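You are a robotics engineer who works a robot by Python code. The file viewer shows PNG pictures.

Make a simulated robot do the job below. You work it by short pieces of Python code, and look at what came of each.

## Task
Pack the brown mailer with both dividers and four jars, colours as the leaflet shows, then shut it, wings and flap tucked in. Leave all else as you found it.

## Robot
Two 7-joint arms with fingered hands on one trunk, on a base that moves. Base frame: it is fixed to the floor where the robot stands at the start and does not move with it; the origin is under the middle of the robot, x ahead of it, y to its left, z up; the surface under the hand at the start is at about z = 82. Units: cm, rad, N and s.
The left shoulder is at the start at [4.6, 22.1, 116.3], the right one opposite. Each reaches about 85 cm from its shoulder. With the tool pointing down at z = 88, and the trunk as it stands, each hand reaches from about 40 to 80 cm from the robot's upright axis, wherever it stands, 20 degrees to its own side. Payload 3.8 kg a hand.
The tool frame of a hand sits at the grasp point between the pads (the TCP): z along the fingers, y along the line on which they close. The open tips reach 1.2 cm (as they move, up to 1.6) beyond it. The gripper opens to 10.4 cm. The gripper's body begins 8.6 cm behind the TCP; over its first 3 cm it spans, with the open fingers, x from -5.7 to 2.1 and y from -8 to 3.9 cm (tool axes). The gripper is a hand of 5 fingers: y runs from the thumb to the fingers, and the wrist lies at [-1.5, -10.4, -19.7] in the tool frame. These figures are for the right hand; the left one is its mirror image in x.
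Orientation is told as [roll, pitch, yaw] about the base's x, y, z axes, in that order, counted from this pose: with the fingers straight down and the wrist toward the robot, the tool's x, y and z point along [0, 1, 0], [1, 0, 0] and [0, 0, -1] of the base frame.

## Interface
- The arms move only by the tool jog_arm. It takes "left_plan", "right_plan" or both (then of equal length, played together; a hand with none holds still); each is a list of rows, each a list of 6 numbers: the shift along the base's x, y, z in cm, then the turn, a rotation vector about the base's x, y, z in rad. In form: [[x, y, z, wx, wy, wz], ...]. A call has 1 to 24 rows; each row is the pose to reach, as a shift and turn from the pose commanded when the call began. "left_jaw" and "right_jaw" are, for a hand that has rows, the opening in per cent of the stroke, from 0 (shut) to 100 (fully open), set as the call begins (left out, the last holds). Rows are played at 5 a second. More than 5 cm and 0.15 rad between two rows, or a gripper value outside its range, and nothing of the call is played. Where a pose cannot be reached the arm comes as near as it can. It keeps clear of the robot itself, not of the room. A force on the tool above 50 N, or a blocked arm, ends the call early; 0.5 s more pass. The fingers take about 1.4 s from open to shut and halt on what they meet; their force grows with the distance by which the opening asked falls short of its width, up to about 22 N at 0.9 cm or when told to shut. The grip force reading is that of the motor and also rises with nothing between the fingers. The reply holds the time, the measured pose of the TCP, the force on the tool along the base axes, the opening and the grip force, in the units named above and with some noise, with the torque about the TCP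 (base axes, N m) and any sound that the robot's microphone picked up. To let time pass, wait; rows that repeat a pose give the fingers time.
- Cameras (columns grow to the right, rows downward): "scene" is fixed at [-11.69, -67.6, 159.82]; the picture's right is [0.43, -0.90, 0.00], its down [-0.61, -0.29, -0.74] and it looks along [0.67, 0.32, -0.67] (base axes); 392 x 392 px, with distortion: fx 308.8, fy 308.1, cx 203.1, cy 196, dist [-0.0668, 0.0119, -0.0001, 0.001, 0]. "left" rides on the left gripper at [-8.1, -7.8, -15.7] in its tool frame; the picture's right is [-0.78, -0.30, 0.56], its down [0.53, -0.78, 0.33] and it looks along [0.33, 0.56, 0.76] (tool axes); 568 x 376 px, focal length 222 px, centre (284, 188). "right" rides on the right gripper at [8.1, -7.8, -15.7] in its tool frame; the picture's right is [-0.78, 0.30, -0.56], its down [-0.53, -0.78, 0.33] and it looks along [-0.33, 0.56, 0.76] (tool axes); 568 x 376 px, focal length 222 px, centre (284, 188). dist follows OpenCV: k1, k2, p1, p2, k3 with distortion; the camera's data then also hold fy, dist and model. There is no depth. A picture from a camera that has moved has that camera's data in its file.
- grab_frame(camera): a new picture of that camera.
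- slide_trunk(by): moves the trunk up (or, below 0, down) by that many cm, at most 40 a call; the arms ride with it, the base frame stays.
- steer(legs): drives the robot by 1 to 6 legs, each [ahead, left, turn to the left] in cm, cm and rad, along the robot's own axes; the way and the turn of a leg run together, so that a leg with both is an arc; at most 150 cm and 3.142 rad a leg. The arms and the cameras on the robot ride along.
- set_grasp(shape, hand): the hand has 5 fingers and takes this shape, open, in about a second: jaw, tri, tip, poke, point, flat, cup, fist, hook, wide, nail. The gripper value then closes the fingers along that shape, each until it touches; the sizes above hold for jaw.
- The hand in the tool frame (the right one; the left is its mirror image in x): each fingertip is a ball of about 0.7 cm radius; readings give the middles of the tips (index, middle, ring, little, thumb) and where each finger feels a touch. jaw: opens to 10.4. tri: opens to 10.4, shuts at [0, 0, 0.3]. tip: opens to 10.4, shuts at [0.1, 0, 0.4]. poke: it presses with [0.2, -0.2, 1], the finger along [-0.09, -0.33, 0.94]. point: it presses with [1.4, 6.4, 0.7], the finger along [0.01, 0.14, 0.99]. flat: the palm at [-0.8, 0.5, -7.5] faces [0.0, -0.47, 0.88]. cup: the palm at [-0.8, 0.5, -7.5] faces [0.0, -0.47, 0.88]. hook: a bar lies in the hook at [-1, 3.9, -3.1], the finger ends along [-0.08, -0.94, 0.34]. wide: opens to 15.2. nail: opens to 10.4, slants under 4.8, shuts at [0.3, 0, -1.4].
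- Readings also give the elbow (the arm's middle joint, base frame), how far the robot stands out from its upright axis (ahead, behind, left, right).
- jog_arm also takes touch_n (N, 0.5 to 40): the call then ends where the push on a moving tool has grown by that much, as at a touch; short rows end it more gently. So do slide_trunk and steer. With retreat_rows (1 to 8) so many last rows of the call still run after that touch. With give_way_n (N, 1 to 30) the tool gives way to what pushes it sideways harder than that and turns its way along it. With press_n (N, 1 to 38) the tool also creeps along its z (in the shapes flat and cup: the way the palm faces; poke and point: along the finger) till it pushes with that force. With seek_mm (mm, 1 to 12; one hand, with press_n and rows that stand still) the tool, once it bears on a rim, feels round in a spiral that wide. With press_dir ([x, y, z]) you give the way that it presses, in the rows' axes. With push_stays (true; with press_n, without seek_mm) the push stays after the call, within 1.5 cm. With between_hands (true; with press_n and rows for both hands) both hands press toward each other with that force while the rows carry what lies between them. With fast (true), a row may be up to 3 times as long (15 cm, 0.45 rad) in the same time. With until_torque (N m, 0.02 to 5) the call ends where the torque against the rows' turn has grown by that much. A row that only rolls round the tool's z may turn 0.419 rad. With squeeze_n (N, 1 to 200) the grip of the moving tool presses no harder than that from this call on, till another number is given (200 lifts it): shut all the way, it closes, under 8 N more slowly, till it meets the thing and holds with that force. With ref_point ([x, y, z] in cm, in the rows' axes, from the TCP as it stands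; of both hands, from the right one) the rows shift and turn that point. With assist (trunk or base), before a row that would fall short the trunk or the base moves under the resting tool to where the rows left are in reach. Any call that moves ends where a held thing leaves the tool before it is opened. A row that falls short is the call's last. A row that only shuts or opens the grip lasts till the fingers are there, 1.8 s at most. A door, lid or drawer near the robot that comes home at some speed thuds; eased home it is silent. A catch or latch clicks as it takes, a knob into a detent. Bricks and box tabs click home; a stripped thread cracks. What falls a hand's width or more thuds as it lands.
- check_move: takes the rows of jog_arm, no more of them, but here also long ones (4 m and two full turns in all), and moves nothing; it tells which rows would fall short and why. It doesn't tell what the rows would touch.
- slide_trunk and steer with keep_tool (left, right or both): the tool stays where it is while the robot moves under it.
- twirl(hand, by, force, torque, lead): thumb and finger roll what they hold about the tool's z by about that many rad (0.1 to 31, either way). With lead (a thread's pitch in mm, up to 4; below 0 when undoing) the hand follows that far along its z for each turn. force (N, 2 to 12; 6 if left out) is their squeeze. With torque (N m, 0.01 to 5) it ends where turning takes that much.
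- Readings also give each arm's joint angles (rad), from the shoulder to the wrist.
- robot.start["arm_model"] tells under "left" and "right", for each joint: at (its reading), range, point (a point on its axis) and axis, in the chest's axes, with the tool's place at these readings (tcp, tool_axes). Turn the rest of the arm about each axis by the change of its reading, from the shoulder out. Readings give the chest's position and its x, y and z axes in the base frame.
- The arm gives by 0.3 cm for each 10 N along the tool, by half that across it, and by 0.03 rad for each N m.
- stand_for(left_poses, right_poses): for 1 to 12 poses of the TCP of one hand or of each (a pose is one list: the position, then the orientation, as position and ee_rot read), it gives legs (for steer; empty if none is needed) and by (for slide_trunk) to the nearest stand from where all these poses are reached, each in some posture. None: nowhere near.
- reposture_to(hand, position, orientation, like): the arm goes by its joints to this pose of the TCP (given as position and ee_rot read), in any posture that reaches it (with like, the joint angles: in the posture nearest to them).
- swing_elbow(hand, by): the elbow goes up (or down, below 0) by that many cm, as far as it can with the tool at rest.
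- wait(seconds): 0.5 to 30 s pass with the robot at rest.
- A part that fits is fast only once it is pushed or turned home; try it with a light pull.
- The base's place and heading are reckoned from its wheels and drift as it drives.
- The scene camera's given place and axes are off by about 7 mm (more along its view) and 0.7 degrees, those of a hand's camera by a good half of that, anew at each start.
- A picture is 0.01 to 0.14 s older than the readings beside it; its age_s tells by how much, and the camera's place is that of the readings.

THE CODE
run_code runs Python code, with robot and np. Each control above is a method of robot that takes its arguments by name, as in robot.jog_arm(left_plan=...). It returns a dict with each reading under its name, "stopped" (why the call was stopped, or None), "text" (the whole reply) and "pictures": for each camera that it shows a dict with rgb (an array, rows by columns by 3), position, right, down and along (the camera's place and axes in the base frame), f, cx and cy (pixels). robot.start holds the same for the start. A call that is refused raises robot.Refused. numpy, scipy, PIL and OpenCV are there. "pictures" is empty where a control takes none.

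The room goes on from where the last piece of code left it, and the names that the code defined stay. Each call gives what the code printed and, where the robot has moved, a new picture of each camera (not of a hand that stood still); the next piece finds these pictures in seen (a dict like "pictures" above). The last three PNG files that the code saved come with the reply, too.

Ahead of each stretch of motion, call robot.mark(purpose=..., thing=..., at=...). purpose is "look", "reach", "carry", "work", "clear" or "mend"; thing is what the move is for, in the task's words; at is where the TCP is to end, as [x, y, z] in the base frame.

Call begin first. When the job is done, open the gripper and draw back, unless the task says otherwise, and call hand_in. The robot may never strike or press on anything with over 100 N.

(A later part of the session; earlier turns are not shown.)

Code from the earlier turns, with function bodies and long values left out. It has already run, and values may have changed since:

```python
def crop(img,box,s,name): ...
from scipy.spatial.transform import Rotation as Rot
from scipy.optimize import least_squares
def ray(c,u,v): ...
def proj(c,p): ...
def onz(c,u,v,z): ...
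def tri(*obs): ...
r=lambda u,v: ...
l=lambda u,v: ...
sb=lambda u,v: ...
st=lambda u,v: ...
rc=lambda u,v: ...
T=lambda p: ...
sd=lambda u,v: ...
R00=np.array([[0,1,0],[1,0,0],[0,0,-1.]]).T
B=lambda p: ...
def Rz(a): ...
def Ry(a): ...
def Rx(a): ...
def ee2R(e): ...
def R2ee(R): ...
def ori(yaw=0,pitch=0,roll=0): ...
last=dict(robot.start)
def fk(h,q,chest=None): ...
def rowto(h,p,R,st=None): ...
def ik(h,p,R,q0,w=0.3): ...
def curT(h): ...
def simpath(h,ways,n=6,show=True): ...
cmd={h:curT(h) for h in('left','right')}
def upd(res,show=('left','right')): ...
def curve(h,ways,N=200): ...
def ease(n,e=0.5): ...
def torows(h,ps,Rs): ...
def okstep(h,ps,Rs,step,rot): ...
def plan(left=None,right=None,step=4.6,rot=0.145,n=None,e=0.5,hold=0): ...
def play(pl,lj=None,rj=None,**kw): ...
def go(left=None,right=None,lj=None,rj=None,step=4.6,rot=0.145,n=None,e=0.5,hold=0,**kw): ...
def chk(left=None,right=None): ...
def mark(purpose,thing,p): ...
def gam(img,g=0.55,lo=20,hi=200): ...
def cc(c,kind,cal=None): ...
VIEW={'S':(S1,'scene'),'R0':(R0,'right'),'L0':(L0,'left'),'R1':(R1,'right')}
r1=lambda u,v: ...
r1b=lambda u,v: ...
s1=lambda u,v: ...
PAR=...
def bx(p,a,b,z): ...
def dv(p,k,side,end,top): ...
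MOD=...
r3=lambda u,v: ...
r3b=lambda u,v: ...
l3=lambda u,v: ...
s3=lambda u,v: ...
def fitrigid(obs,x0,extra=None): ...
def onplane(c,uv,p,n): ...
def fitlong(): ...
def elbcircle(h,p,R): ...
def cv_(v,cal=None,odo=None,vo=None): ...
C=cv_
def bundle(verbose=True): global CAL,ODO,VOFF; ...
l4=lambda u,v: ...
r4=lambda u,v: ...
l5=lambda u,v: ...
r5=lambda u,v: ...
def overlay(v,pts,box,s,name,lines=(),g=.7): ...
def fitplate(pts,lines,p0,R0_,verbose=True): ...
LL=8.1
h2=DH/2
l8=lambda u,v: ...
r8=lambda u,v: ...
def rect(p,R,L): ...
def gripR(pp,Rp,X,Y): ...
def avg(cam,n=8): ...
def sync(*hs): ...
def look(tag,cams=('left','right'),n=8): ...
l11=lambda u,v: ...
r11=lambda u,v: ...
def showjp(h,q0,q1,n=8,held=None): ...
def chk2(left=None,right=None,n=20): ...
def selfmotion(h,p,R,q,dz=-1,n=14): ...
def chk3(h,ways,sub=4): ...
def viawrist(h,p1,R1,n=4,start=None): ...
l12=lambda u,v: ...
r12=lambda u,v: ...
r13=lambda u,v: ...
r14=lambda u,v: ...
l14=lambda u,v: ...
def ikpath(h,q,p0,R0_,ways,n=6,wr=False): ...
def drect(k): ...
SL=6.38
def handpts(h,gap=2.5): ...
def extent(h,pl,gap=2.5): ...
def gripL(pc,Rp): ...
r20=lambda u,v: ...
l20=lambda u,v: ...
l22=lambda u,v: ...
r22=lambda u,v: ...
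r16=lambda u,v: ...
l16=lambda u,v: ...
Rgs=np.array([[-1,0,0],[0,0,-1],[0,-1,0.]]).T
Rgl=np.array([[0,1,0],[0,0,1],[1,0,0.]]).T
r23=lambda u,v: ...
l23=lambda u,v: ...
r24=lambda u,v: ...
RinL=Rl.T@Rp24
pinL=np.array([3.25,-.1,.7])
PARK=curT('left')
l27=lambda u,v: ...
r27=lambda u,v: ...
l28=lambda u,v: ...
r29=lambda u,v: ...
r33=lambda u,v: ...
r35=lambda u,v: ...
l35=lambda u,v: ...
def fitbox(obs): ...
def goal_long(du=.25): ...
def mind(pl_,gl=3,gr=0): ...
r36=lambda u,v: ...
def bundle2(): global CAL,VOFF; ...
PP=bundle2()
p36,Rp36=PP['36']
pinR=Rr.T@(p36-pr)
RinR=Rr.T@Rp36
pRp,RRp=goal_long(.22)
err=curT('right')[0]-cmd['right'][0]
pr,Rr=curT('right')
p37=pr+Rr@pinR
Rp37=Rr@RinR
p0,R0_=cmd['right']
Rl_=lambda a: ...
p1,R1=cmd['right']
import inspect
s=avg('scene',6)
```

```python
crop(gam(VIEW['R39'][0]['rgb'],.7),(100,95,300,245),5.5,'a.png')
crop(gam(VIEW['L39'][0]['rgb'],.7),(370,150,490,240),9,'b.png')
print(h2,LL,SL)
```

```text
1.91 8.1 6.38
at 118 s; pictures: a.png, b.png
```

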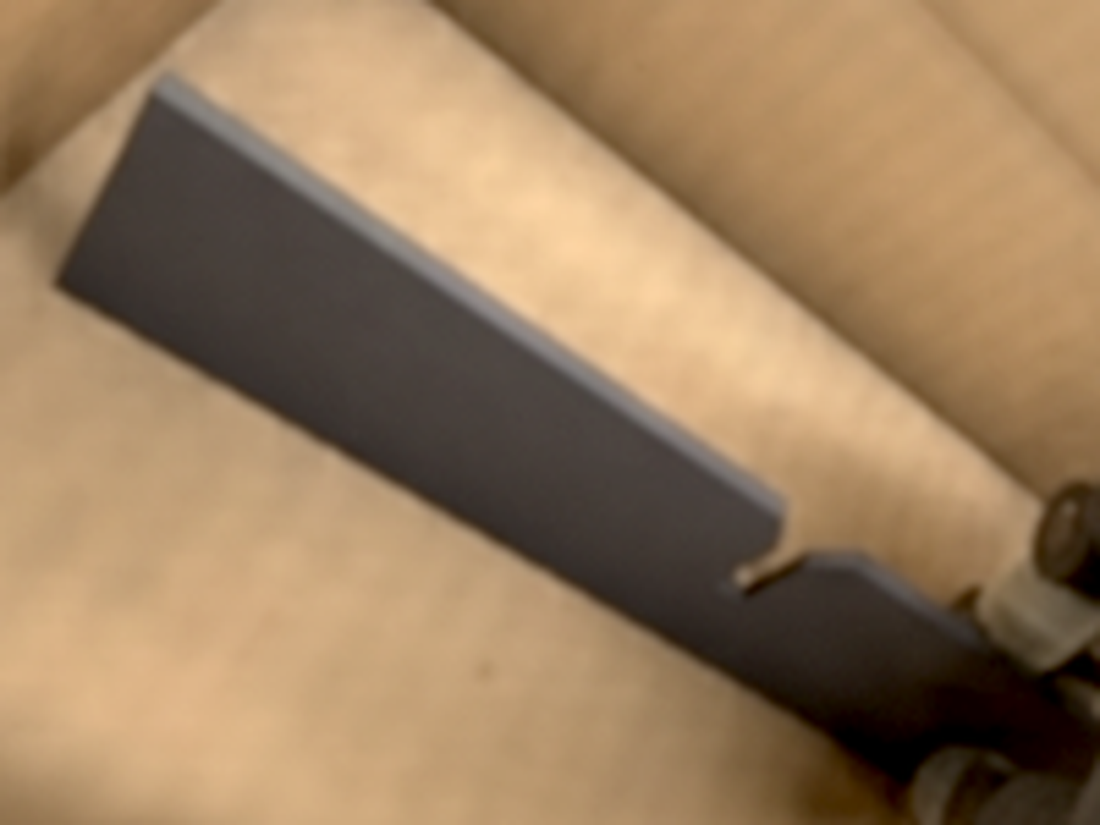

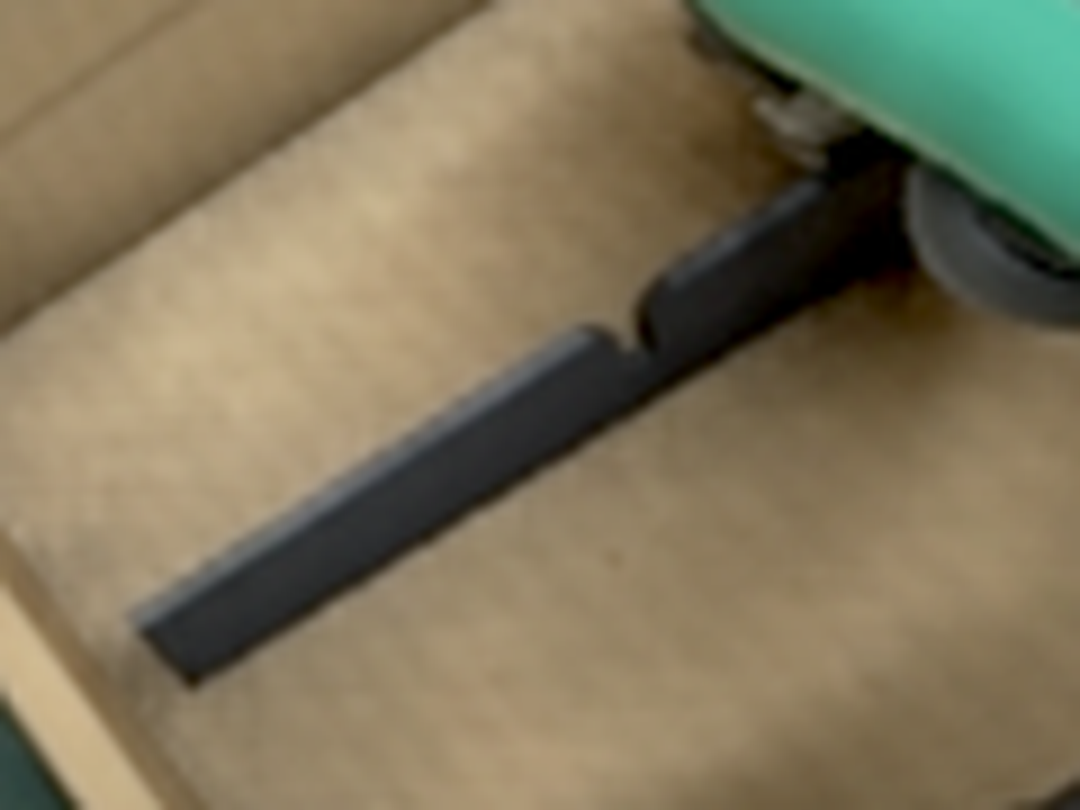

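```python
r_=lambda x,y:(100+x/5.5,95+y/5.5); l_=lambda x,y:(370+x/9,150+y/9)
t=.147
pts=[('R39',(LL,h2,-t),r_(152,91)),('R39',(LL,h2,t),r_(167,68)),('R39',(LL,-h2,-t),r_(54,286)),('R39',(.58,h2,t),r_(784,497)),('R39',(-.58,h2,t),r_(864,553)),
     ('L39',(LL,h2,-t),l_(138,631)),('L39',(LL,h2,t),l_(126,617)),('L39',(LL,-h2,-t),l_(193,689)),('L39',(.58,h2,t),l_(585,322)),('L39',(-.58,h2,t),l_(657,277))]
lines=[('R39',(LL,-h2,-t),(0,-h2,-t),r_(790,712)),('R39',(LL,-h2,-t),(0,-h2,-t),r_(400,483)),('R39',(LL,h2,t),(0,h2,t),r_(500,301)),('L39',(LL,-h2,-t),(0,-h2,-t),l_(790,318)),('L39',(LL,-h2,-t),(0,-h2,-t),l_(500,497))]
pp,Rp=fitplate(pts,lines,np.array([51.15,5.03,84.]),Rz(1.4)@Rgl)
print(pp,np.degrees(Rot.from_matrix(Rp@Rgl.T).as_euler('xyz')))
print('spot',onz(C('R39'),*r_(487,668),82.1),onz(C('L39'),*l_(614,557),82.1),tri((C('R39'),r_(487,668)),(C('L39'),l_(614,557))), MOD['spotb'](PAR))
# per-camera with bottom edge on floor
for v in('R39','L39'):
    P=[x for x in pts if x[0]==v];Ln=[x for x in lines if x[0]==v]
    def f(x):
        R=Rz(x[2])@Ry(x[3])@Rgl;p=np.array([x[0],x[1],82.1])+R[:,1]*h2;e=[]
        for v_,q,uv in P: e+=list(proj(C(v),p+R@np.array(q))-uv)
        for v_,a,b,uv in Ln:
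            a_=proj(C(v),p+R@np.array(a));b_=proj(C(v),p+R@np.array(b));tt=(b_-a_)/np.linalg.norm(b_-a_);d=np.array(uv)-a_;e.append(tt[0]*d[1]-tt[1]*d[0])
        return e
    s=least_squares(f,[51.1,5,1,0]);print(v,s.x,np.round(s.fun,1))
```

```text
res [-0.3 -0.5  0.3  0.7  0.3 -0.6  0.1 -0.3 -1.8 -1.8  0.6 -0.   0.7 -0.1  0.8  0.2  0.3  0.5  0.8  0.1  0.5  0.1  0.2 -0.9 -0.8] sd [0.03 0.01 0.05 0.37 0.38 0.27]
[51.26  4.83 84.05] [-0.54  3.4   1.59]
spot [49.3   6.63 82.1 ] [49.42  6.72 82.1 ] (array([49.43,  6.63, 81.86]), array([0.07, 0.07])) [49.36  6.8  82.11]
R39 [51.13  4.81  1.73  3.37] [ 0.1 -0.   0.7  1.1  0.  -0.5  0.1  0.3 -1.9 -1.1 -0.  -0.3 -0.1]
L39 [51.27  4.88  1.93  2.58] [ 0.2 -0.1  0.2 -0.2  0.  -0.1 -0.4  0.4  0.1 -0.   0.  -0.1]
at 118 s; pictures: none, as the robot has not moved
```

```python
p0,R0c=cmd['right'];piv=np.array([51.3,-0.35,82.1]);Rr=Rz(1.6)@Ry(-3.0)@Rz(-1.6)
p1=piv+Rr@(p0-piv);R1=Rr@R0c;print(p1)
mark('carry','long divider',p1)
go(right=[(p1,R1)],n=2)
look('40')
crop(gam(VIEW['R40'][0]['rgb'],.7),(100,95,300,245),5.5,'a.png')
crop(gam(VIEW['L40'][0]['rgb'],.7),(370,150,490,240),9,'b.png')
```

```text
[51.35 -0.35 84.15]
right p [51.32 -0.33 84.16] eul [-9.6 -8.5 -1.7] F [-0.88 -0.48  0.7 ] tq [0.06, 0.0, 0.0] gap 0.11 grip 6.3 elb [ 30. -29.  93.] q [0.735, 0.138, -0.874, 1.642, -0.265, -1.81, 1.087]
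  | right_touch: [[0.77, -0.02, 0.29], [-0.97, 0.08, 0.32], -, -, [0.15, -0.23, 0.28]]
  | right joints allow a turn about the tool's z of: [0.698, -3.142]
  | stops so far: 1
at 118 s; pictures: scene, a.png, b.png
```

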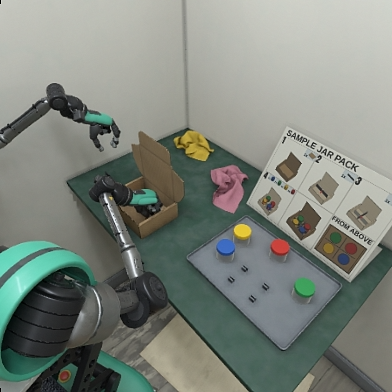

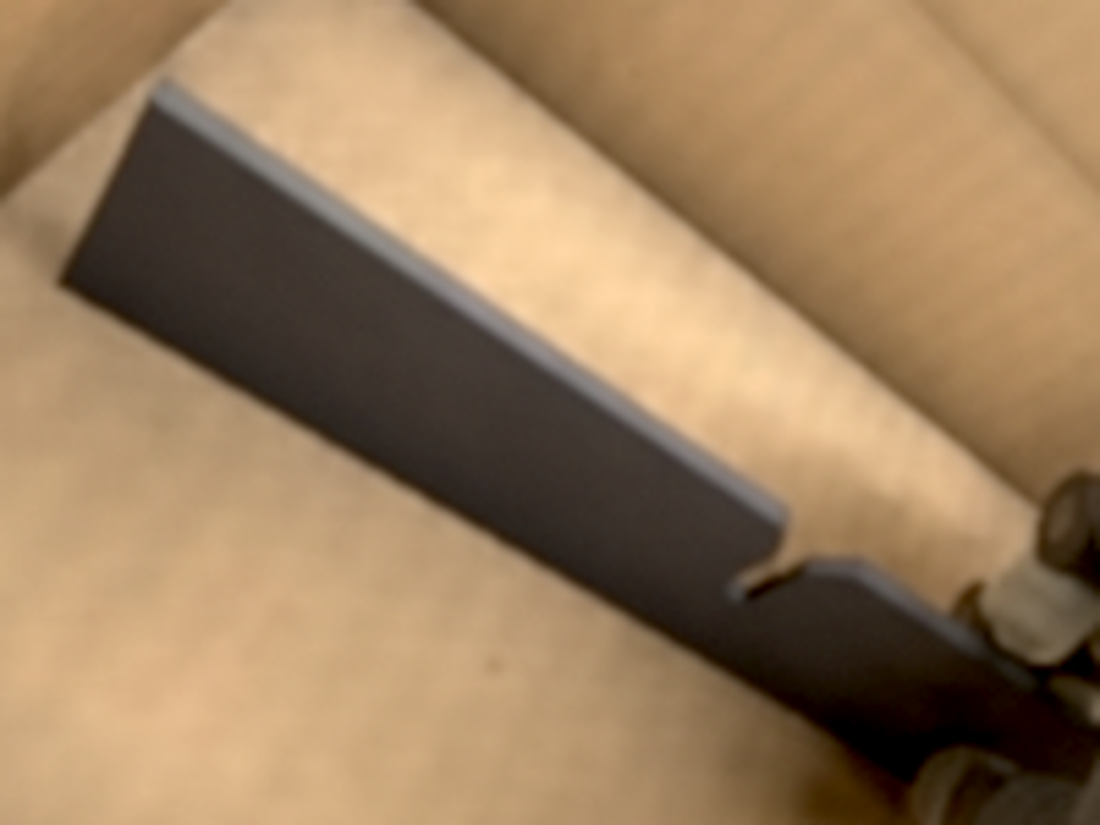

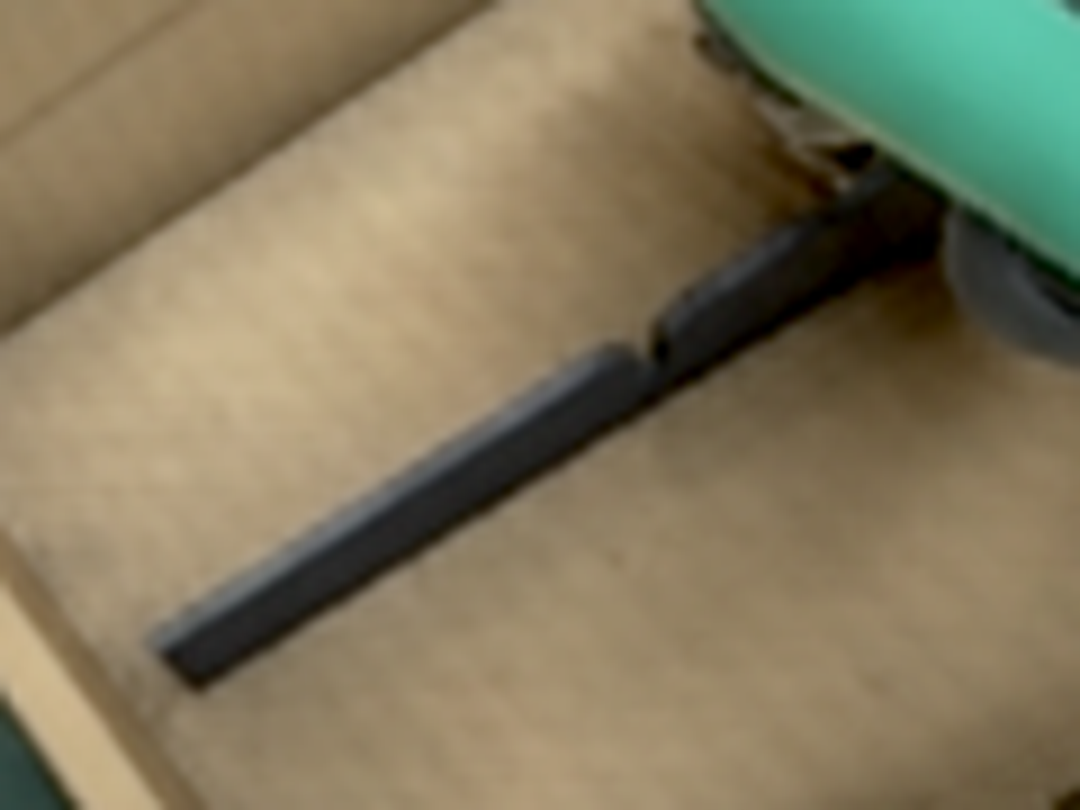

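```python
def fitfloor(v,P,Ln,x0=(51.1,5,1,0),Rg=Rgl):
    def f(x):
        R=Rz(x[2])@Ry(x[3])@Rg;p=np.array([x[0],x[1],82.1])+R[:,1]*h2;e=[]
        for q,uv in P: e+=list(proj(C(v),p+R@np.array(q))-uv)
        for a,b,uv in Ln:
            a_=proj(C(v),p+R@np.array(a));b_=proj(C(v),p+R@np.array(b));tt=(b_-a_)/np.linalg.norm(b_-a_);d=np.array(uv)-a_;e.append(tt[0]*d[1]-tt[1]*d[0])
        return e
    s=least_squares(f,x0);print(v,s.x,np.round(s.fun,1));return s.x
fitfloor('R40',[((LL,h2,-t),r_(150,97)),((LL,h2,t),r_(165,76)),((LL,-h2,-t),r_(57,284)),((.58,h2,t),r_(788,510)),((-.58,h2,t),r_(862,560))],[((LL,-h2,-t),(0,-h2,-t),r_(790,710))])
fitfloor('L40',[((LL,h2,-t),l_(158,655)),((LL,h2,t),l_(146,640)),((LL,-h2,-t),l_(198,693)),((.58,h2,t),l_(612,340))],[((LL,-h2,-t),(0,-h2,-t),l_(790,322))])
p0,R0c=cmd['right']
waysR=[(p0+[0,0,7.5],R0c),((51.5,-7,96),ori(25,5,-5)),((54.5,-16.5,95),ori(75))]
print(ikpath('right',np.array(last['right_joint angles']),p0,R0c,waysR))
print(chk2(right=waysR))
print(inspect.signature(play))
```

```text
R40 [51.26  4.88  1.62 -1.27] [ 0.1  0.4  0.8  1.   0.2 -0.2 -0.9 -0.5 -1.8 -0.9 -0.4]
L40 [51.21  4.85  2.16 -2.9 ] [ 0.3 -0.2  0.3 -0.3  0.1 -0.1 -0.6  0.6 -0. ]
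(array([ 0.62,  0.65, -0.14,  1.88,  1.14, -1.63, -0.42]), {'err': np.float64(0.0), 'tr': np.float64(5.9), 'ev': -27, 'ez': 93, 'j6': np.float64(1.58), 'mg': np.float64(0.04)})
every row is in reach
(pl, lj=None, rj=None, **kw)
at 118 s; pictures: scene
```

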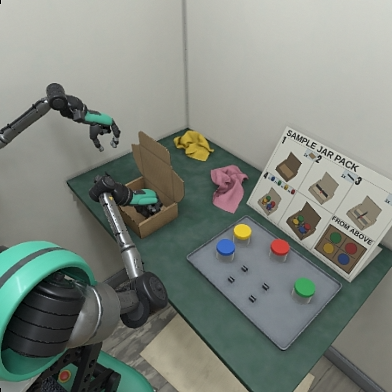

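```python
p0,R0c=cmd['right']
mark('clear','long divider',p0+[0,0,7.5])
go(right=[(p0+[0.04,0,0],R0c)],n=1,rj=20)
look('41',('left',))
crop(gam(VIEW['L41'][0]['rgb'],.7),(370,150,490,240),9,'b.png')
r=robot.grab_frame(camera='right')['pictures']['right'];crop(gam(r['rgb'],.7),(100,95,350,282),4.4,'a.png')
```

```text
right p [51.51 -0.59 83.98] eul [-9.6 -8.5 -1.7] F [-0.2 -0.3  0.1] tq [0.0, 0.02, 0.03] gap 2.09 grip 0.0 elb [ 30. -29.  93.] q [0.735, 0.14, -0.873, 1.642, -0.264, -1.808, 1.086]
  | right joints allow a turn about the tool's z of: [0.698, -3.142]
  | stops so far: 1
at 120 s; pictures: scene, right, b.png, a.png
```

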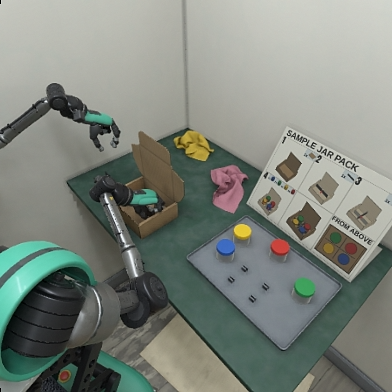

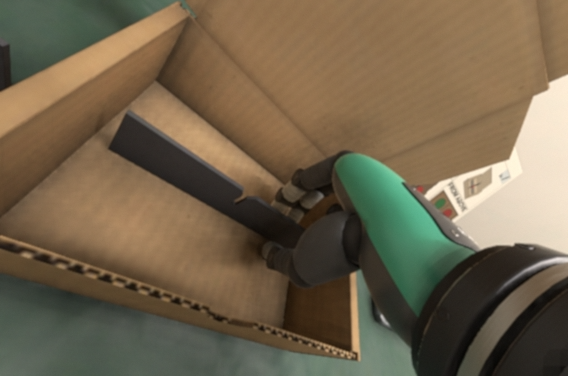

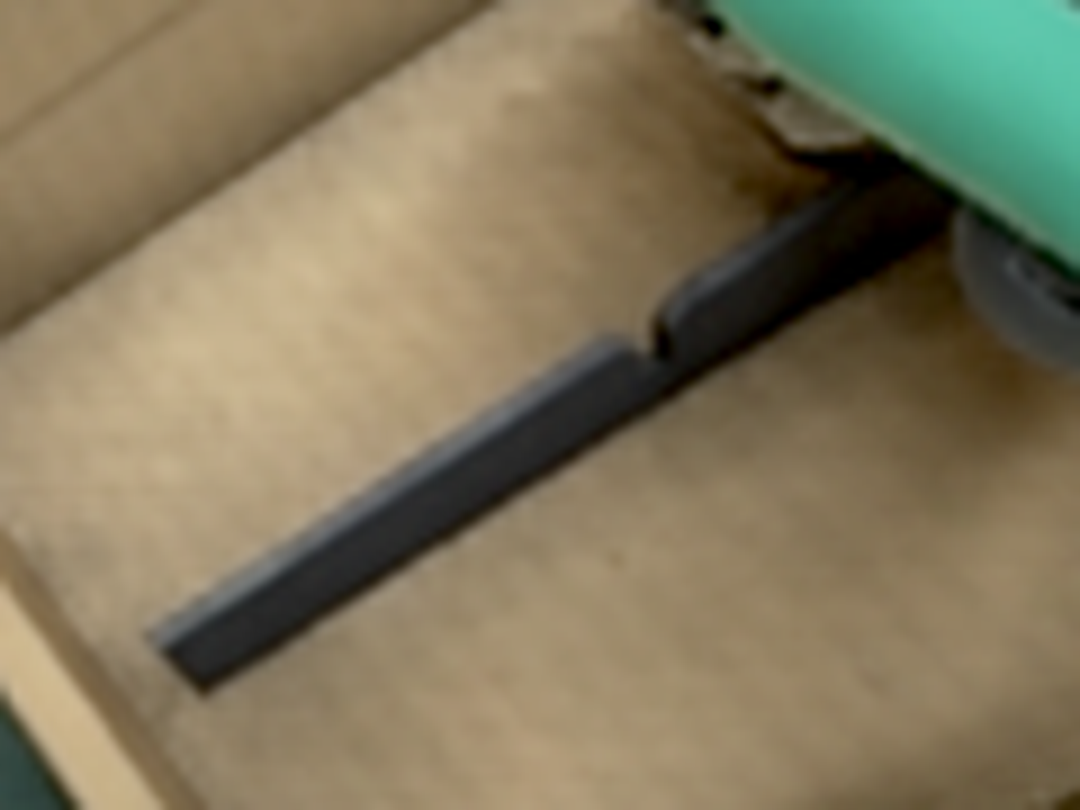

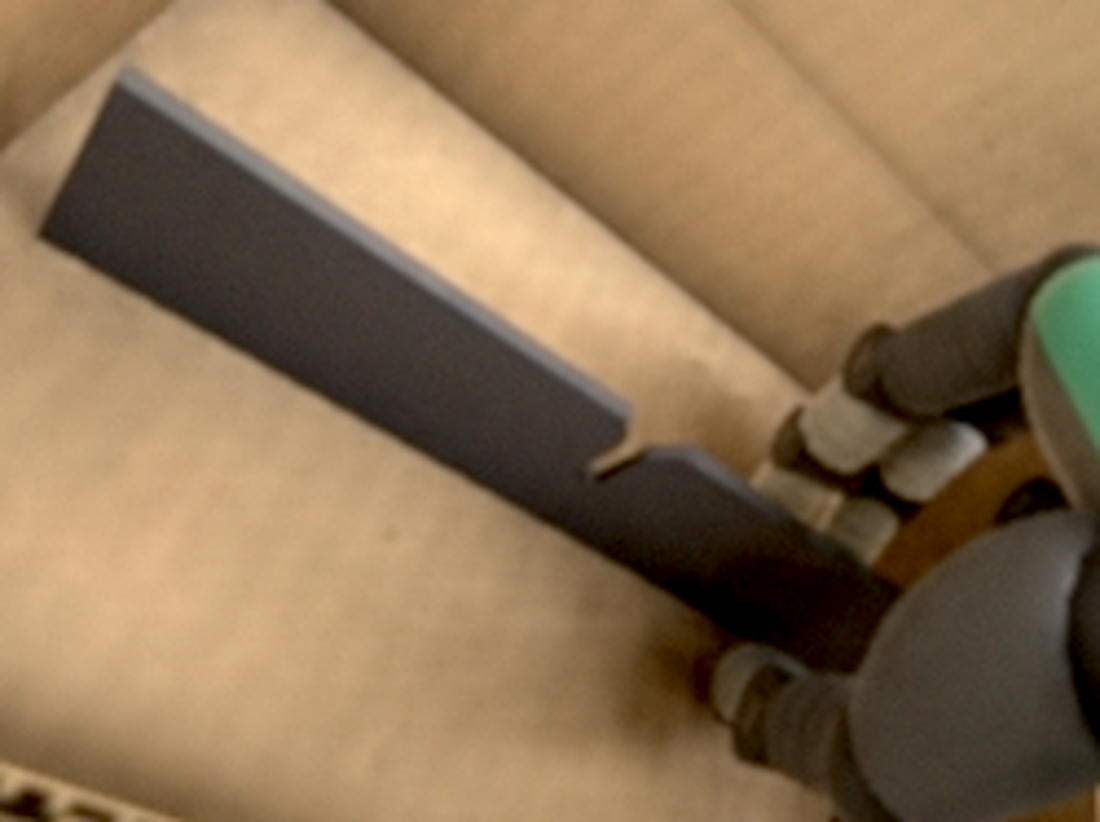

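```python
crop(gam(VIEW['L41'][0]['rgb'],.7),(285,230,385,295),11,'b.png')
Rs_park=PARK[1]@RinL; ps_park=PARK[0]+PARK[1]@pinL
print(ps_park,Rs_park)
print(last['left_joint angles'],curT('left'))
```

```text
[50.25 23.58 83.83] [[-0. -0.  1.]
 [-1. -0. -0.]
 [ 0. -1. -0.]]
[1.288, 0.625, -0.82, 1.62, 1.028, -1.44, 0.284] (array([ 49.55,  19.55, 102.94]), array([[ 0.05,  1.  ,  0.  ],
       [ 1.  , -0.05,  0.  ],
       [ 0.  ,  0.  , -1.  ]]))
at 120 s; pictures: b.png
```

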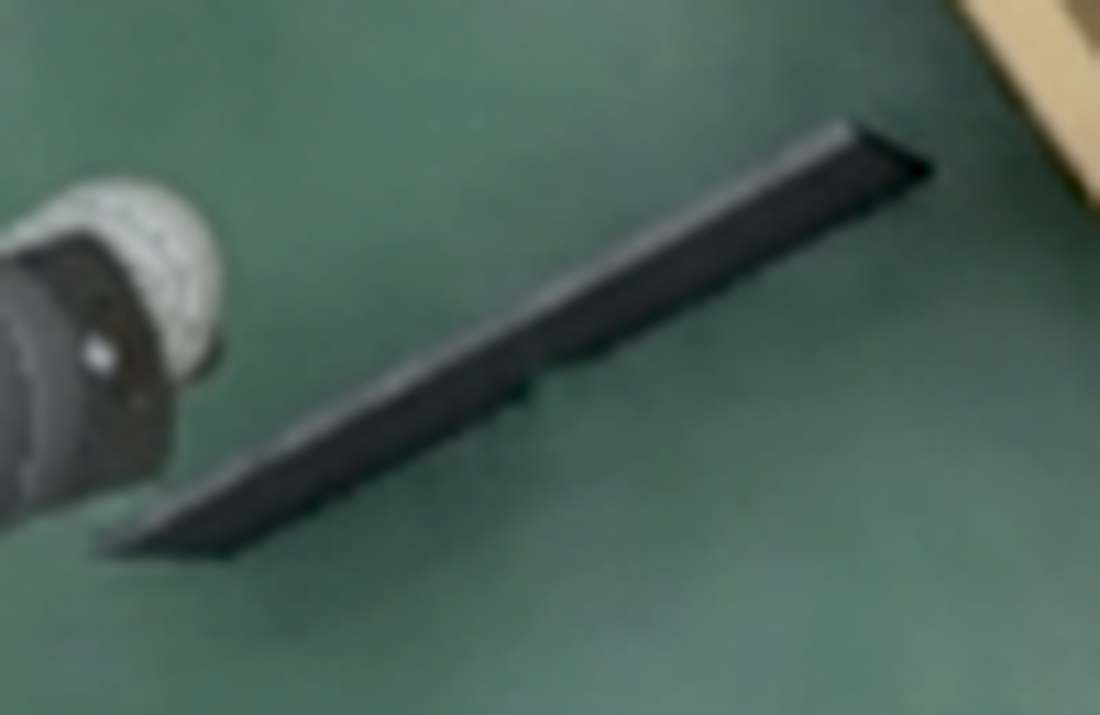

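```python
l2=lambda x,y:(285+x/11,230+y/11)
P=[((-SL,-h2,-t),l2(100,556)),((SL,-h2,-t),l2(856,135)),((SL,-h2,t),l2(846,117)),((SL,h2,-t),l2(932,172)),((-SL,h2,-t),l2(232,558))]
Rpk=np.array([[0,0,1.],[-1,0,0],[0,-1,0]])
def f(x):
    R=Rz(x[2])@Rpk;p=np.array([x[0],x[1],x[3]]);return np.ravel([proj(C('L41'),p+R@np.array(q))-uv for q,uv in P])
s=least_squares(f,[50.2,23.6,0,83.8]);print(s.x,s.fun.round(1))
ps=np.array([s.x[0],s.x[1],83.8]);Rs=Rz(s.x[2])@Rpk
gp,gR=gripL(ps,Rs);print(gp,np.degrees(Rot.from_matrix(gR@R00.T).as_euler('xyz')))
print(gR.T@(ps-gp))
```

```text
[50.32 23.76 -0.73 83.55] [ 0.3 -0.   0.1  0.  -0.1 -0.2  0.1  0.1 -0.4  0.1]
[50.28 20.76 84.1 ] [ 0.    0.   -0.73]
[ 3.  -0.   0.3]
at 120 s; pictures: none, as the robot has not moved
```

```python
ps=np.array([50.27,23.6,83.8]);Rs=Rz(-.5)@Rpk
gp=np.array([50.2,20.5,84.25]);gR=ori(-1,0,0)
p0,R0c=cmd['right']
waysR=[(p0+[0,0,3.5],R0c),(p0+[0,0,7.5],R0c),((51.5,-7,96),ori(25,5,-5)),((54.5,-16.5,95),ori(75))]
pl0,Rl0=cmd['left']
plR=plan(right=waysR);n=len(plR['right'][0]);print(n)
k=6
plL=plan(left=[(gp+[0,0,6],gR),(gp,gR)],n=n-k)
print(len(plL['left'][0]))
PL={'left':(np.array([pl0]*k+list(plL['left'][0])),[Rl0]*k+list(plL['left'][1])),'right':plR['right']}
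print(mind(PL,2.7,2.1));print(PL['right'][0]);extent('right',PL);extent('left',PL)
print(ikpath('left',np.array(last['left_joint angles']),pl0,Rl0,[(gp,gR),(gp+[0,0,8],gR),((48.3,4.9,92),ori(-88.4)),((48.3,4.9,84.4),ori(-88.4))]))
```

```text
15
9
[ 7.6  7.3  6.3  7.5  7.3  8.6 10.9 13.5 16.5 19.6 22.1 22.8 23.6 24.3 24.7]
[[ 51.39  -0.35  86.03]
 [ 51.39  -0.35  88.5 ]
 [ 51.39  -0.35  91.46]
 [ 51.39  -0.88  93.09]
 [ 51.41  -2.59  94.56]
 [ 51.45  -4.95  95.61]
 [ 51.5   -7.07  96.  ]
 [ 51.65  -8.73  96.  ]
 [ 51.94 -10.32  95.97]
 [ 52.34 -11.79  95.9 ]
 [ 52.8  -13.11  95.78]
 [ 53.29 -14.24  95.61]
 [ 53.75 -15.19  95.41]
 [ 54.16 -15.94  95.2 ]
 [ 54.5  -16.5   95.  ]]
right n 15 max u near lid 56.6 max v 13.8 min z 84.5
left n 15 max u near lid 55.1 max v 27.0 min z 83.0
(array([ 1.16,  0.24, -0.97,  1.07,  1.52, -1.5 , -1.3 ]), {'err': np.float64(0.0), 'tr': np.float64(5.7), 'ev': 30, 'ez': 101, 'j6': np.float64(1.07), 'mg': np.float64(0.41)})
at 120 s; pictures: none, as the robot has not moved
```

```python
mark('reach','short divider',gp)
play(PL)
look('42')
crop(gam(VIEW['R42'][0]['rgb'],.7),(0,0,568,376),2,'a.png')
crop(gam(VIEW['L42'][0]['rgb'],.7),(0,0,568,376),2,'b.png')
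```

```text
left p [50.15 20.39 84.28] eul [ 0.5 -0.1 -1.1] F [-0.64 -0.27  0.  ] tq [0.01, 0.02, -0.03] gap 2.7 grip 0.0 elb [  8.  28. 102.] q [0.99, 0.632, -0.929, 1.532, 0.826, -1.073, 0.29]
right p [ 54.62 -16.62  95.  ] eul [-0.5  0.  75.1] F [ 0.84  0.58 -0.5 ] tq [0.0, 0.01, -0.01] gap 2.1 grip 0.0 elb [ 32. -45.  98.] q [0.625, 0.663, -0.154, 1.881, 1.145, -1.611, -0.422]
  | left joints allow a turn about the tool's z of: [1.396, -2.269]
  | right joints allow a turn about the tool's z of: [1.571, -2.793]
  | stops so far: 1
at 124 s; pictures: scene, right, left, a.png, b.png
```

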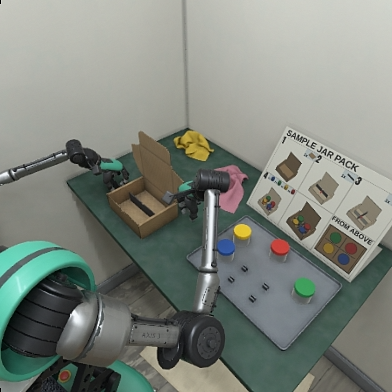

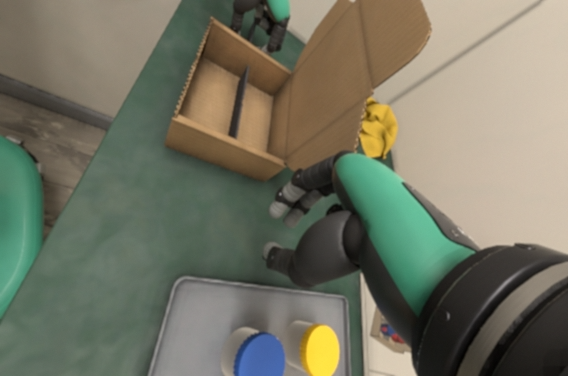

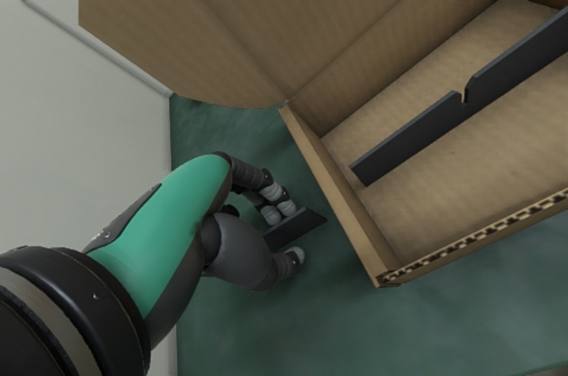

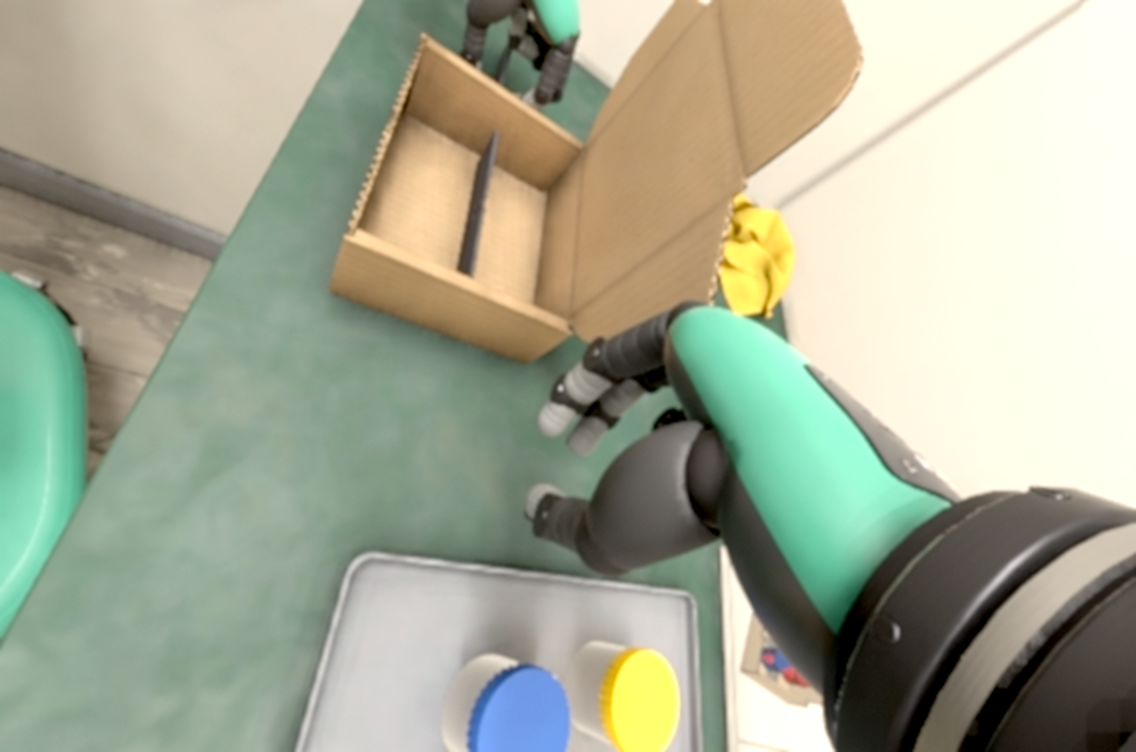

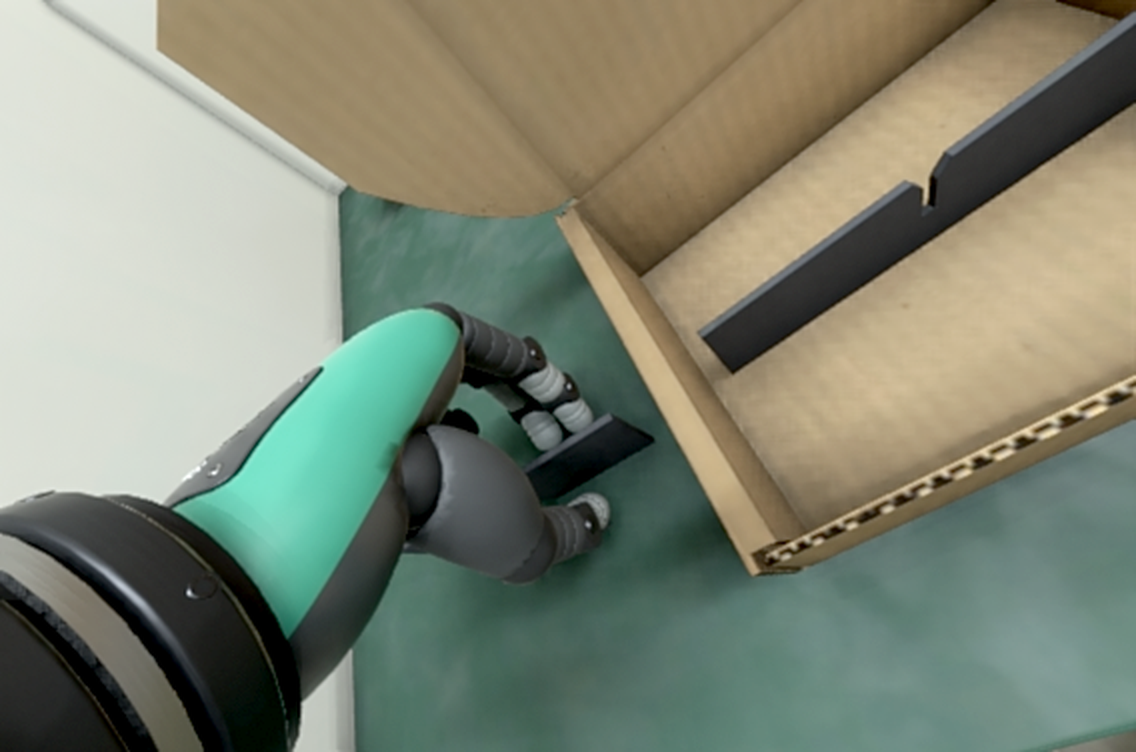

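```python
go(left=[cmd['left']],n=1,lj=0,squeeze_n=6)
look('43')
crop(gam(VIEW['L43'][0]['rgb'],.6),(338,0,568,200),5,'b.png')
crop(gam(VIEW['L43'][0]['rgb'],.55),(240,180,340,290),9,'c.png')
crop(gam(VIEW['R43'][0]['rgb'],.8),(160,0,310,190),5.5,'a.png')
```

```text
left p [50.16 20.39 84.26] eul [ 0.5 -0.1 -1.1] F [-0.26  0.11 -0.3 ] tq [0.0, -0.03, 0.0] gap 0.0 grip 6.1 elb [  8.  28. 102.] q [0.99, 0.632, -0.929, 1.531, 0.826, -1.073, 0.29]
  | left_mean force: [-0.01, 0.2, 0.34]
  | left_touch: [[-0.82, -0.03, 0.43], [0.94, 0.18, 0.4], -, -, [-0.09, -0.29, 0.29]]
  | right_mean force: [0.22, -0.12, -0.17]
  | left joints allow a turn about the tool's z of: [1.396, -2.269]
  | stops so far: 1
at 125 s; pictures: scene, left, b.png, c.png, a.png
```

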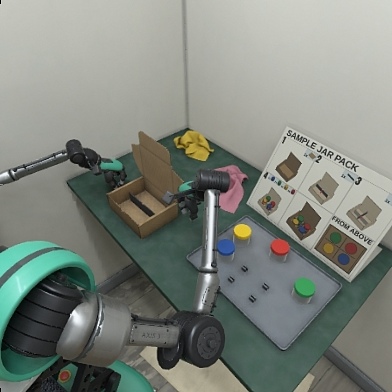

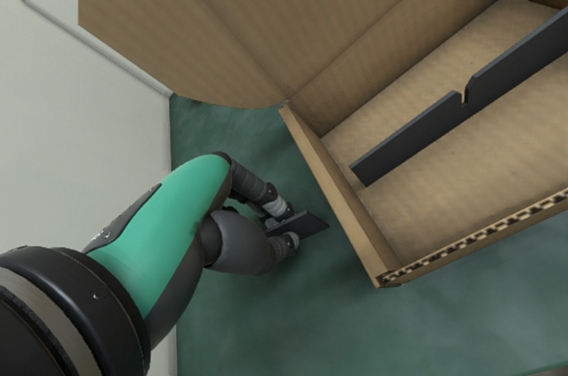

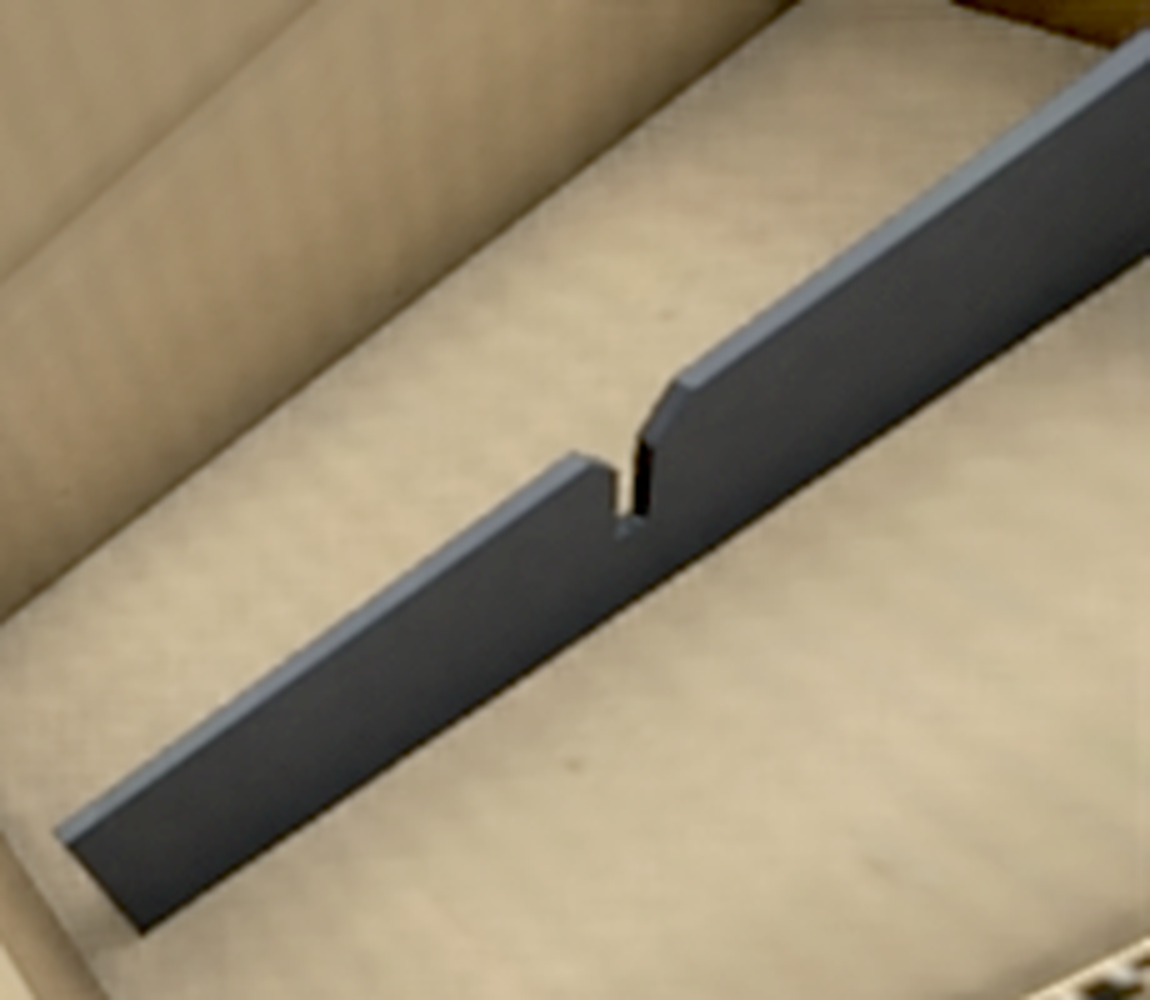

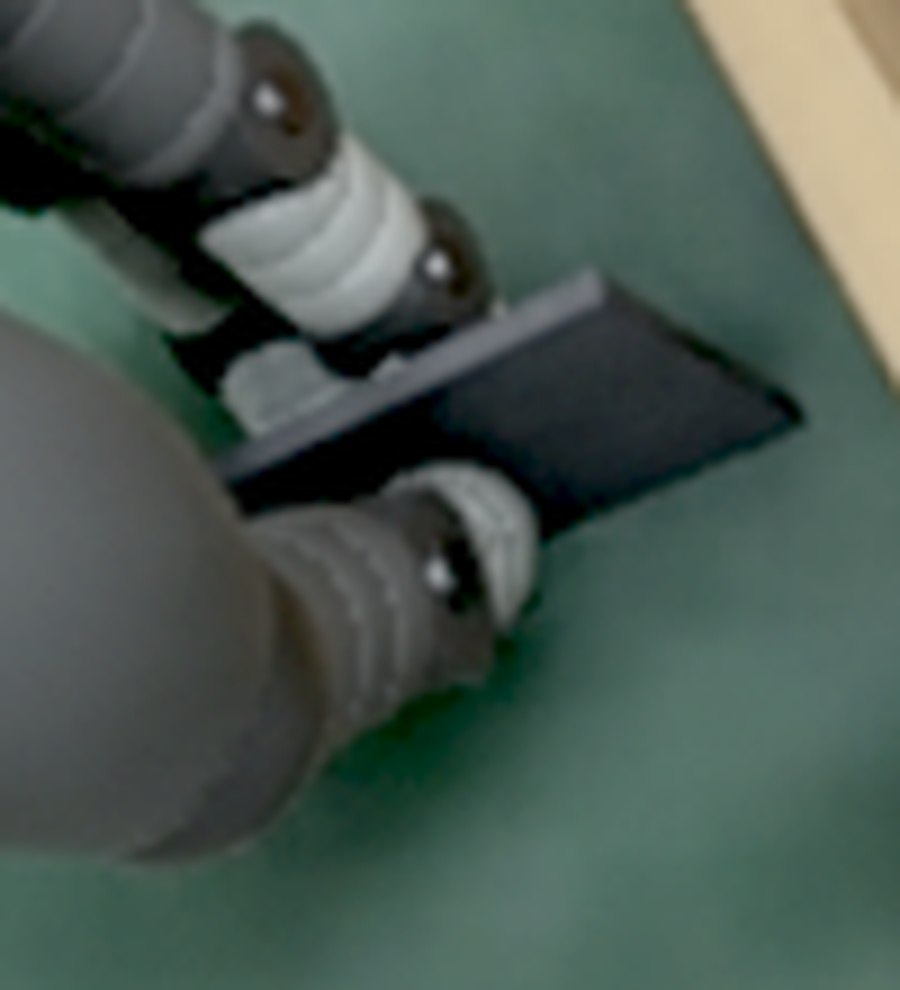

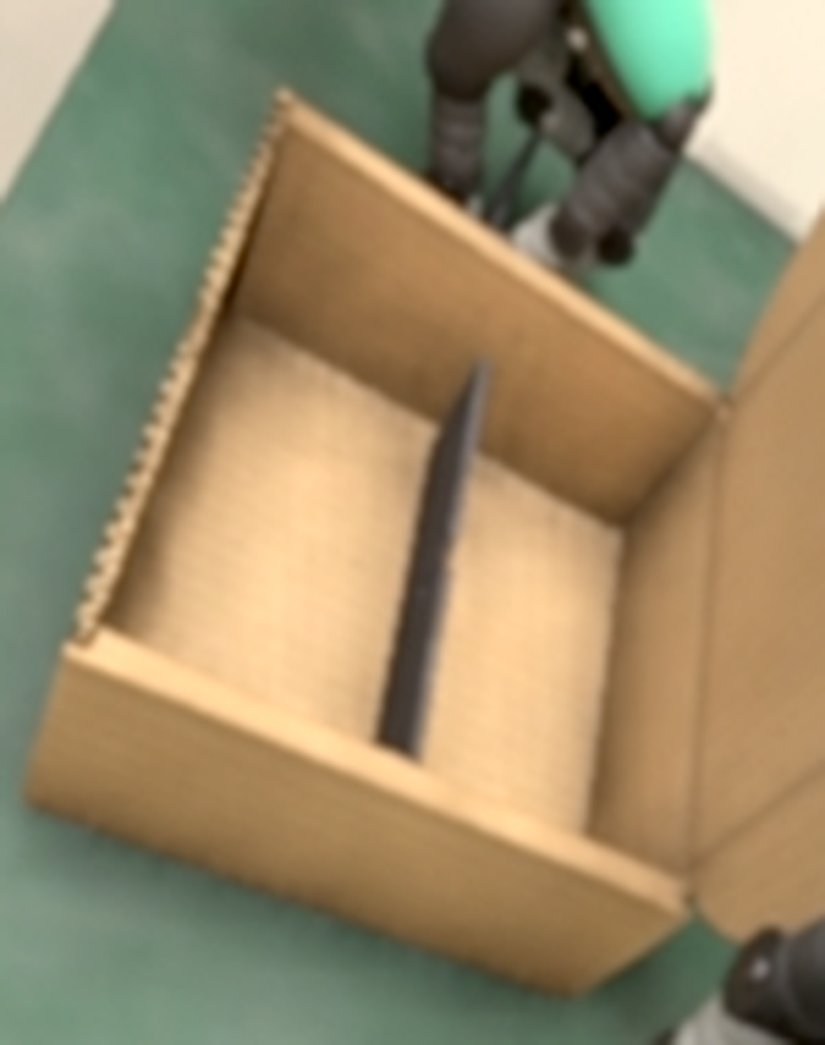

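```python
l3=lambda x,y:(338+x/5,y/5);l4=lambda x,y:(240+x/9,180+y/9);r3=lambda x,y:(160+x/5.5,y/5.5)
xl=fitfloor('L43',[((LL,h2,-t),l3(68,845)),((LL,h2,t),l3(55,832)),((LL,-h2,-t),l3(143,937)),((.58,h2,t),l3(577,450)),((-.58,h2,t),l3(676,378)),((-.58,h2,-t),l3(692,392)),((.2,0,-t),l3(620,540)),((-.2,0,-t),l3(648,518))],[((LL,-h2,-t),(0,-h2,-t),l3(1150,255)),((LL,h2,t),(0,h2,t),l3(1145,28))])
print('spot',onz(C('L43'),*l3(573,765),82.1))
print(onz(C('R43'),*r3(483,357),85.92),onz(C('R43'),*r3(415,755),85.92),onz(C('R43'),*r3(378,738),82.1))
pts=[('L43',(SL,-h2,t),l4(592,267)),('L43',(SL,-h2,-t),l4(606,297)),('L43',(SL,h2,-t),l4(805,422))]
lines=[('L43',(SL,-h2,t),(0,-h2,t),l4(218,464)),('L43',(SL,-h2,-t),(0,-h2,-t),l4(230,487)),('L43',(SL,h2,-t),(0,h2,-t),l4(545,541))]
pp,Rp=fitplate(pts,lines,ps,Rs);print(pp,np.degrees(Rot.from_matrix(Rp@Rpk.T).as_euler('xyz')))
pm,Rm=curT('left');print(Rm.T@(pp-pm),Rm.T@Rp)
```

```text
L43 [51.2   4.69  2.88  0.81] [ 0.6 -0.4  1.  -0.6  0.8 -0.2 -0.4  0.3 -1.2  0.8 -0.2  0.2 -0.2 -0.4  0.3 -0.2  0.2 -0.9]
spot [49.44  6.64 82.1 ]
[50.48 12.92 85.92] [51.2  -2.25 85.92] [51.08  0.76 82.1 ]
res [ 0.3 -0.  -0.3  0.  -0.  -0.  -0.1  0.1  0. ] sd [0.65 0.38 1.43 1.77 2.71 1.07]
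[50.2 23.5 84.2] [-0.14  4.44 -5.77]
[ 3.11 -0.03  0.09] [[-1.   -0.   -0.08]
 [-0.08 -0.08  0.99]
 [-0.01  1.    0.08]]
at 125 s; pictures: none, as the robot has not moved
```

```python
pinL=np.array([3.15,-.03,.35]);RinL=Rm.T@(Rz(-5.3)@Ry(2)@Rpk)
def goal_short(u,v,z,yaw=2.0):
    Rg=Rz(yaw)@Rgs;R=Rg@RinL.T;return np.array([u,v,z])-R@pinL,R
ph,Rh=goal_short(50.85,4.9,85.92+1.1+h2);print(ph,np.degrees(Rot.from_matrix(Rh@R00.T).as_euler('xyz')))
p0,R0c=cmd['left']
waysL=[(p0+[0,0,3.5],R0c),((49.6,20,91.5),ori(-6)),((47.6,13.5,92.5),ori(-48)),((47.4,6.3,91.8),ori(-78)),(ph,Rh)]
PL=plan(left=waysL,rot=.13);extent('left',PL,0)
for p,R in zip(*PL['left']):
    c=np.array([p+R@(pinL+RinL@np.array([a*SL,h2,0])) for a in(-1,1)]);print(p,c.ravel())
print(ikpath('left',np.array(last['left_joint angles']),p0,R0c,waysL),chk2(left=waysL))
```

```text
[47.72  4.54 89.26] [  0.31  -2.11 -83.78]
left n 16 max u near lid 54.3 max v 28.2 min z 84.8
[50.2 20.5 86. ] [50.74 29.99 83.69 49.57 17.29 83.79]
[50.18 20.49 88.22] [50.81 29.98 85.91 49.53 17.28 86.01]
[49.72 20.13 91.17] [50.92 29.57 88.86 48.88 16.97 88.96]
[49.33 19.59 91.73] [51.38 28.87 89.42 48.19 16.52 89.52]
[48.92 18.83 92.  ] [52.   27.83 89.69 47.45 15.9  89.8 ]
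[48.51 17.85 92.22] [52.64 26.41 89.91 46.71 15.12 90.01]
[48.14 16.68 92.37] [53.31 24.66 90.06 46.   14.19 90.17]
[47.83 15.36 92.46] [53.98 22.62 90.15 45.4  13.18 90.26]
[47.64 13.98 92.5 ] [54.67 20.39 90.19 44.94 12.13 90.29]
[47.55 12.56 92.49] [55.33 18.04 90.18 44.64 11.06 90.28]
[47.49 11.02 92.42] [55.86 15.53 90.11 44.42  9.88 90.21]
[47.44  9.46 92.29] [56.26 13.01 89.98 44.26  8.67 90.08]
[47.41  7.98 92.1 ] [56.55 10.63 89.79 44.17  7.51 89.89]
[47.4   6.66 91.87] [56.73  8.5  89.56 44.13  6.47 89.67]
[47.5   5.51 90.98] [56.94  6.65 88.69 44.23  5.52 88.75]
[47.72  4.54 89.26] [57.23  5.12 87.02 44.47  4.68 87.02]
(array([ 1.17,  0.31, -0.94,  1.23,  1.56, -1.49, -1.14]), {'err': np.float64(0.0), 'tr': np.float64(3.8), 'ev': 30, 'ez': 102, 'j6': np.float64(1.08), 'mg': np.float64(0.51)}) every row is in reach
at 125 s; pictures: scene
```

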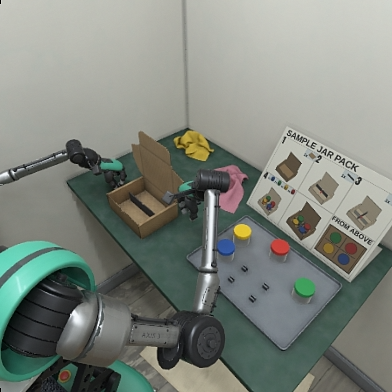

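```python
waysL=[(p0+[0,0,3.5],R0c),((49.6,20,91.5),ori(-6)),((47.7,13.5,92.5),ori(-48)),((47.6,6.3,91.9),ori(-78)),(ph,Rh)]
mark('carry','short divider',ph)
go(left=waysL,rot=.13,n=18,e=.7)
look('44')
crop(gam(VIEW['L44'][0]['rgb'],.7),(0,0,568,376),2,'b.png')
crop(gam(VIEW['L44'][0]['rgb'],.55),(200,130,360,300),6,'c.png')
crop(gam(VIEW['R44'][0]['rgb'],.8),(190,40,300,150),9,'a.png')
```

```text
left p [47.95  4.69 89.07] eul [  0.4  -2.2 -83.7] F [ 0.7  -0.36 -0.4 ] tq [-0.03, 0.0, 0.03] gap 0.0 grip 5.8 elb [ 16.  22. 104.] q [1.182, 0.307, -0.942, 1.211, 1.566, -1.491, -1.15]
  | left_touch: [[-0.83, -0.08, 0.35], [0.96, 0.3, 0.26], -, -, [-0.03, -0.29, 0.31]]
  | left joints allow a turn about the tool's z of: [0.873, -2.618]
  | stops so far: 1
at 129 s; pictures: scene, left, b.png, c.png, a.png
```

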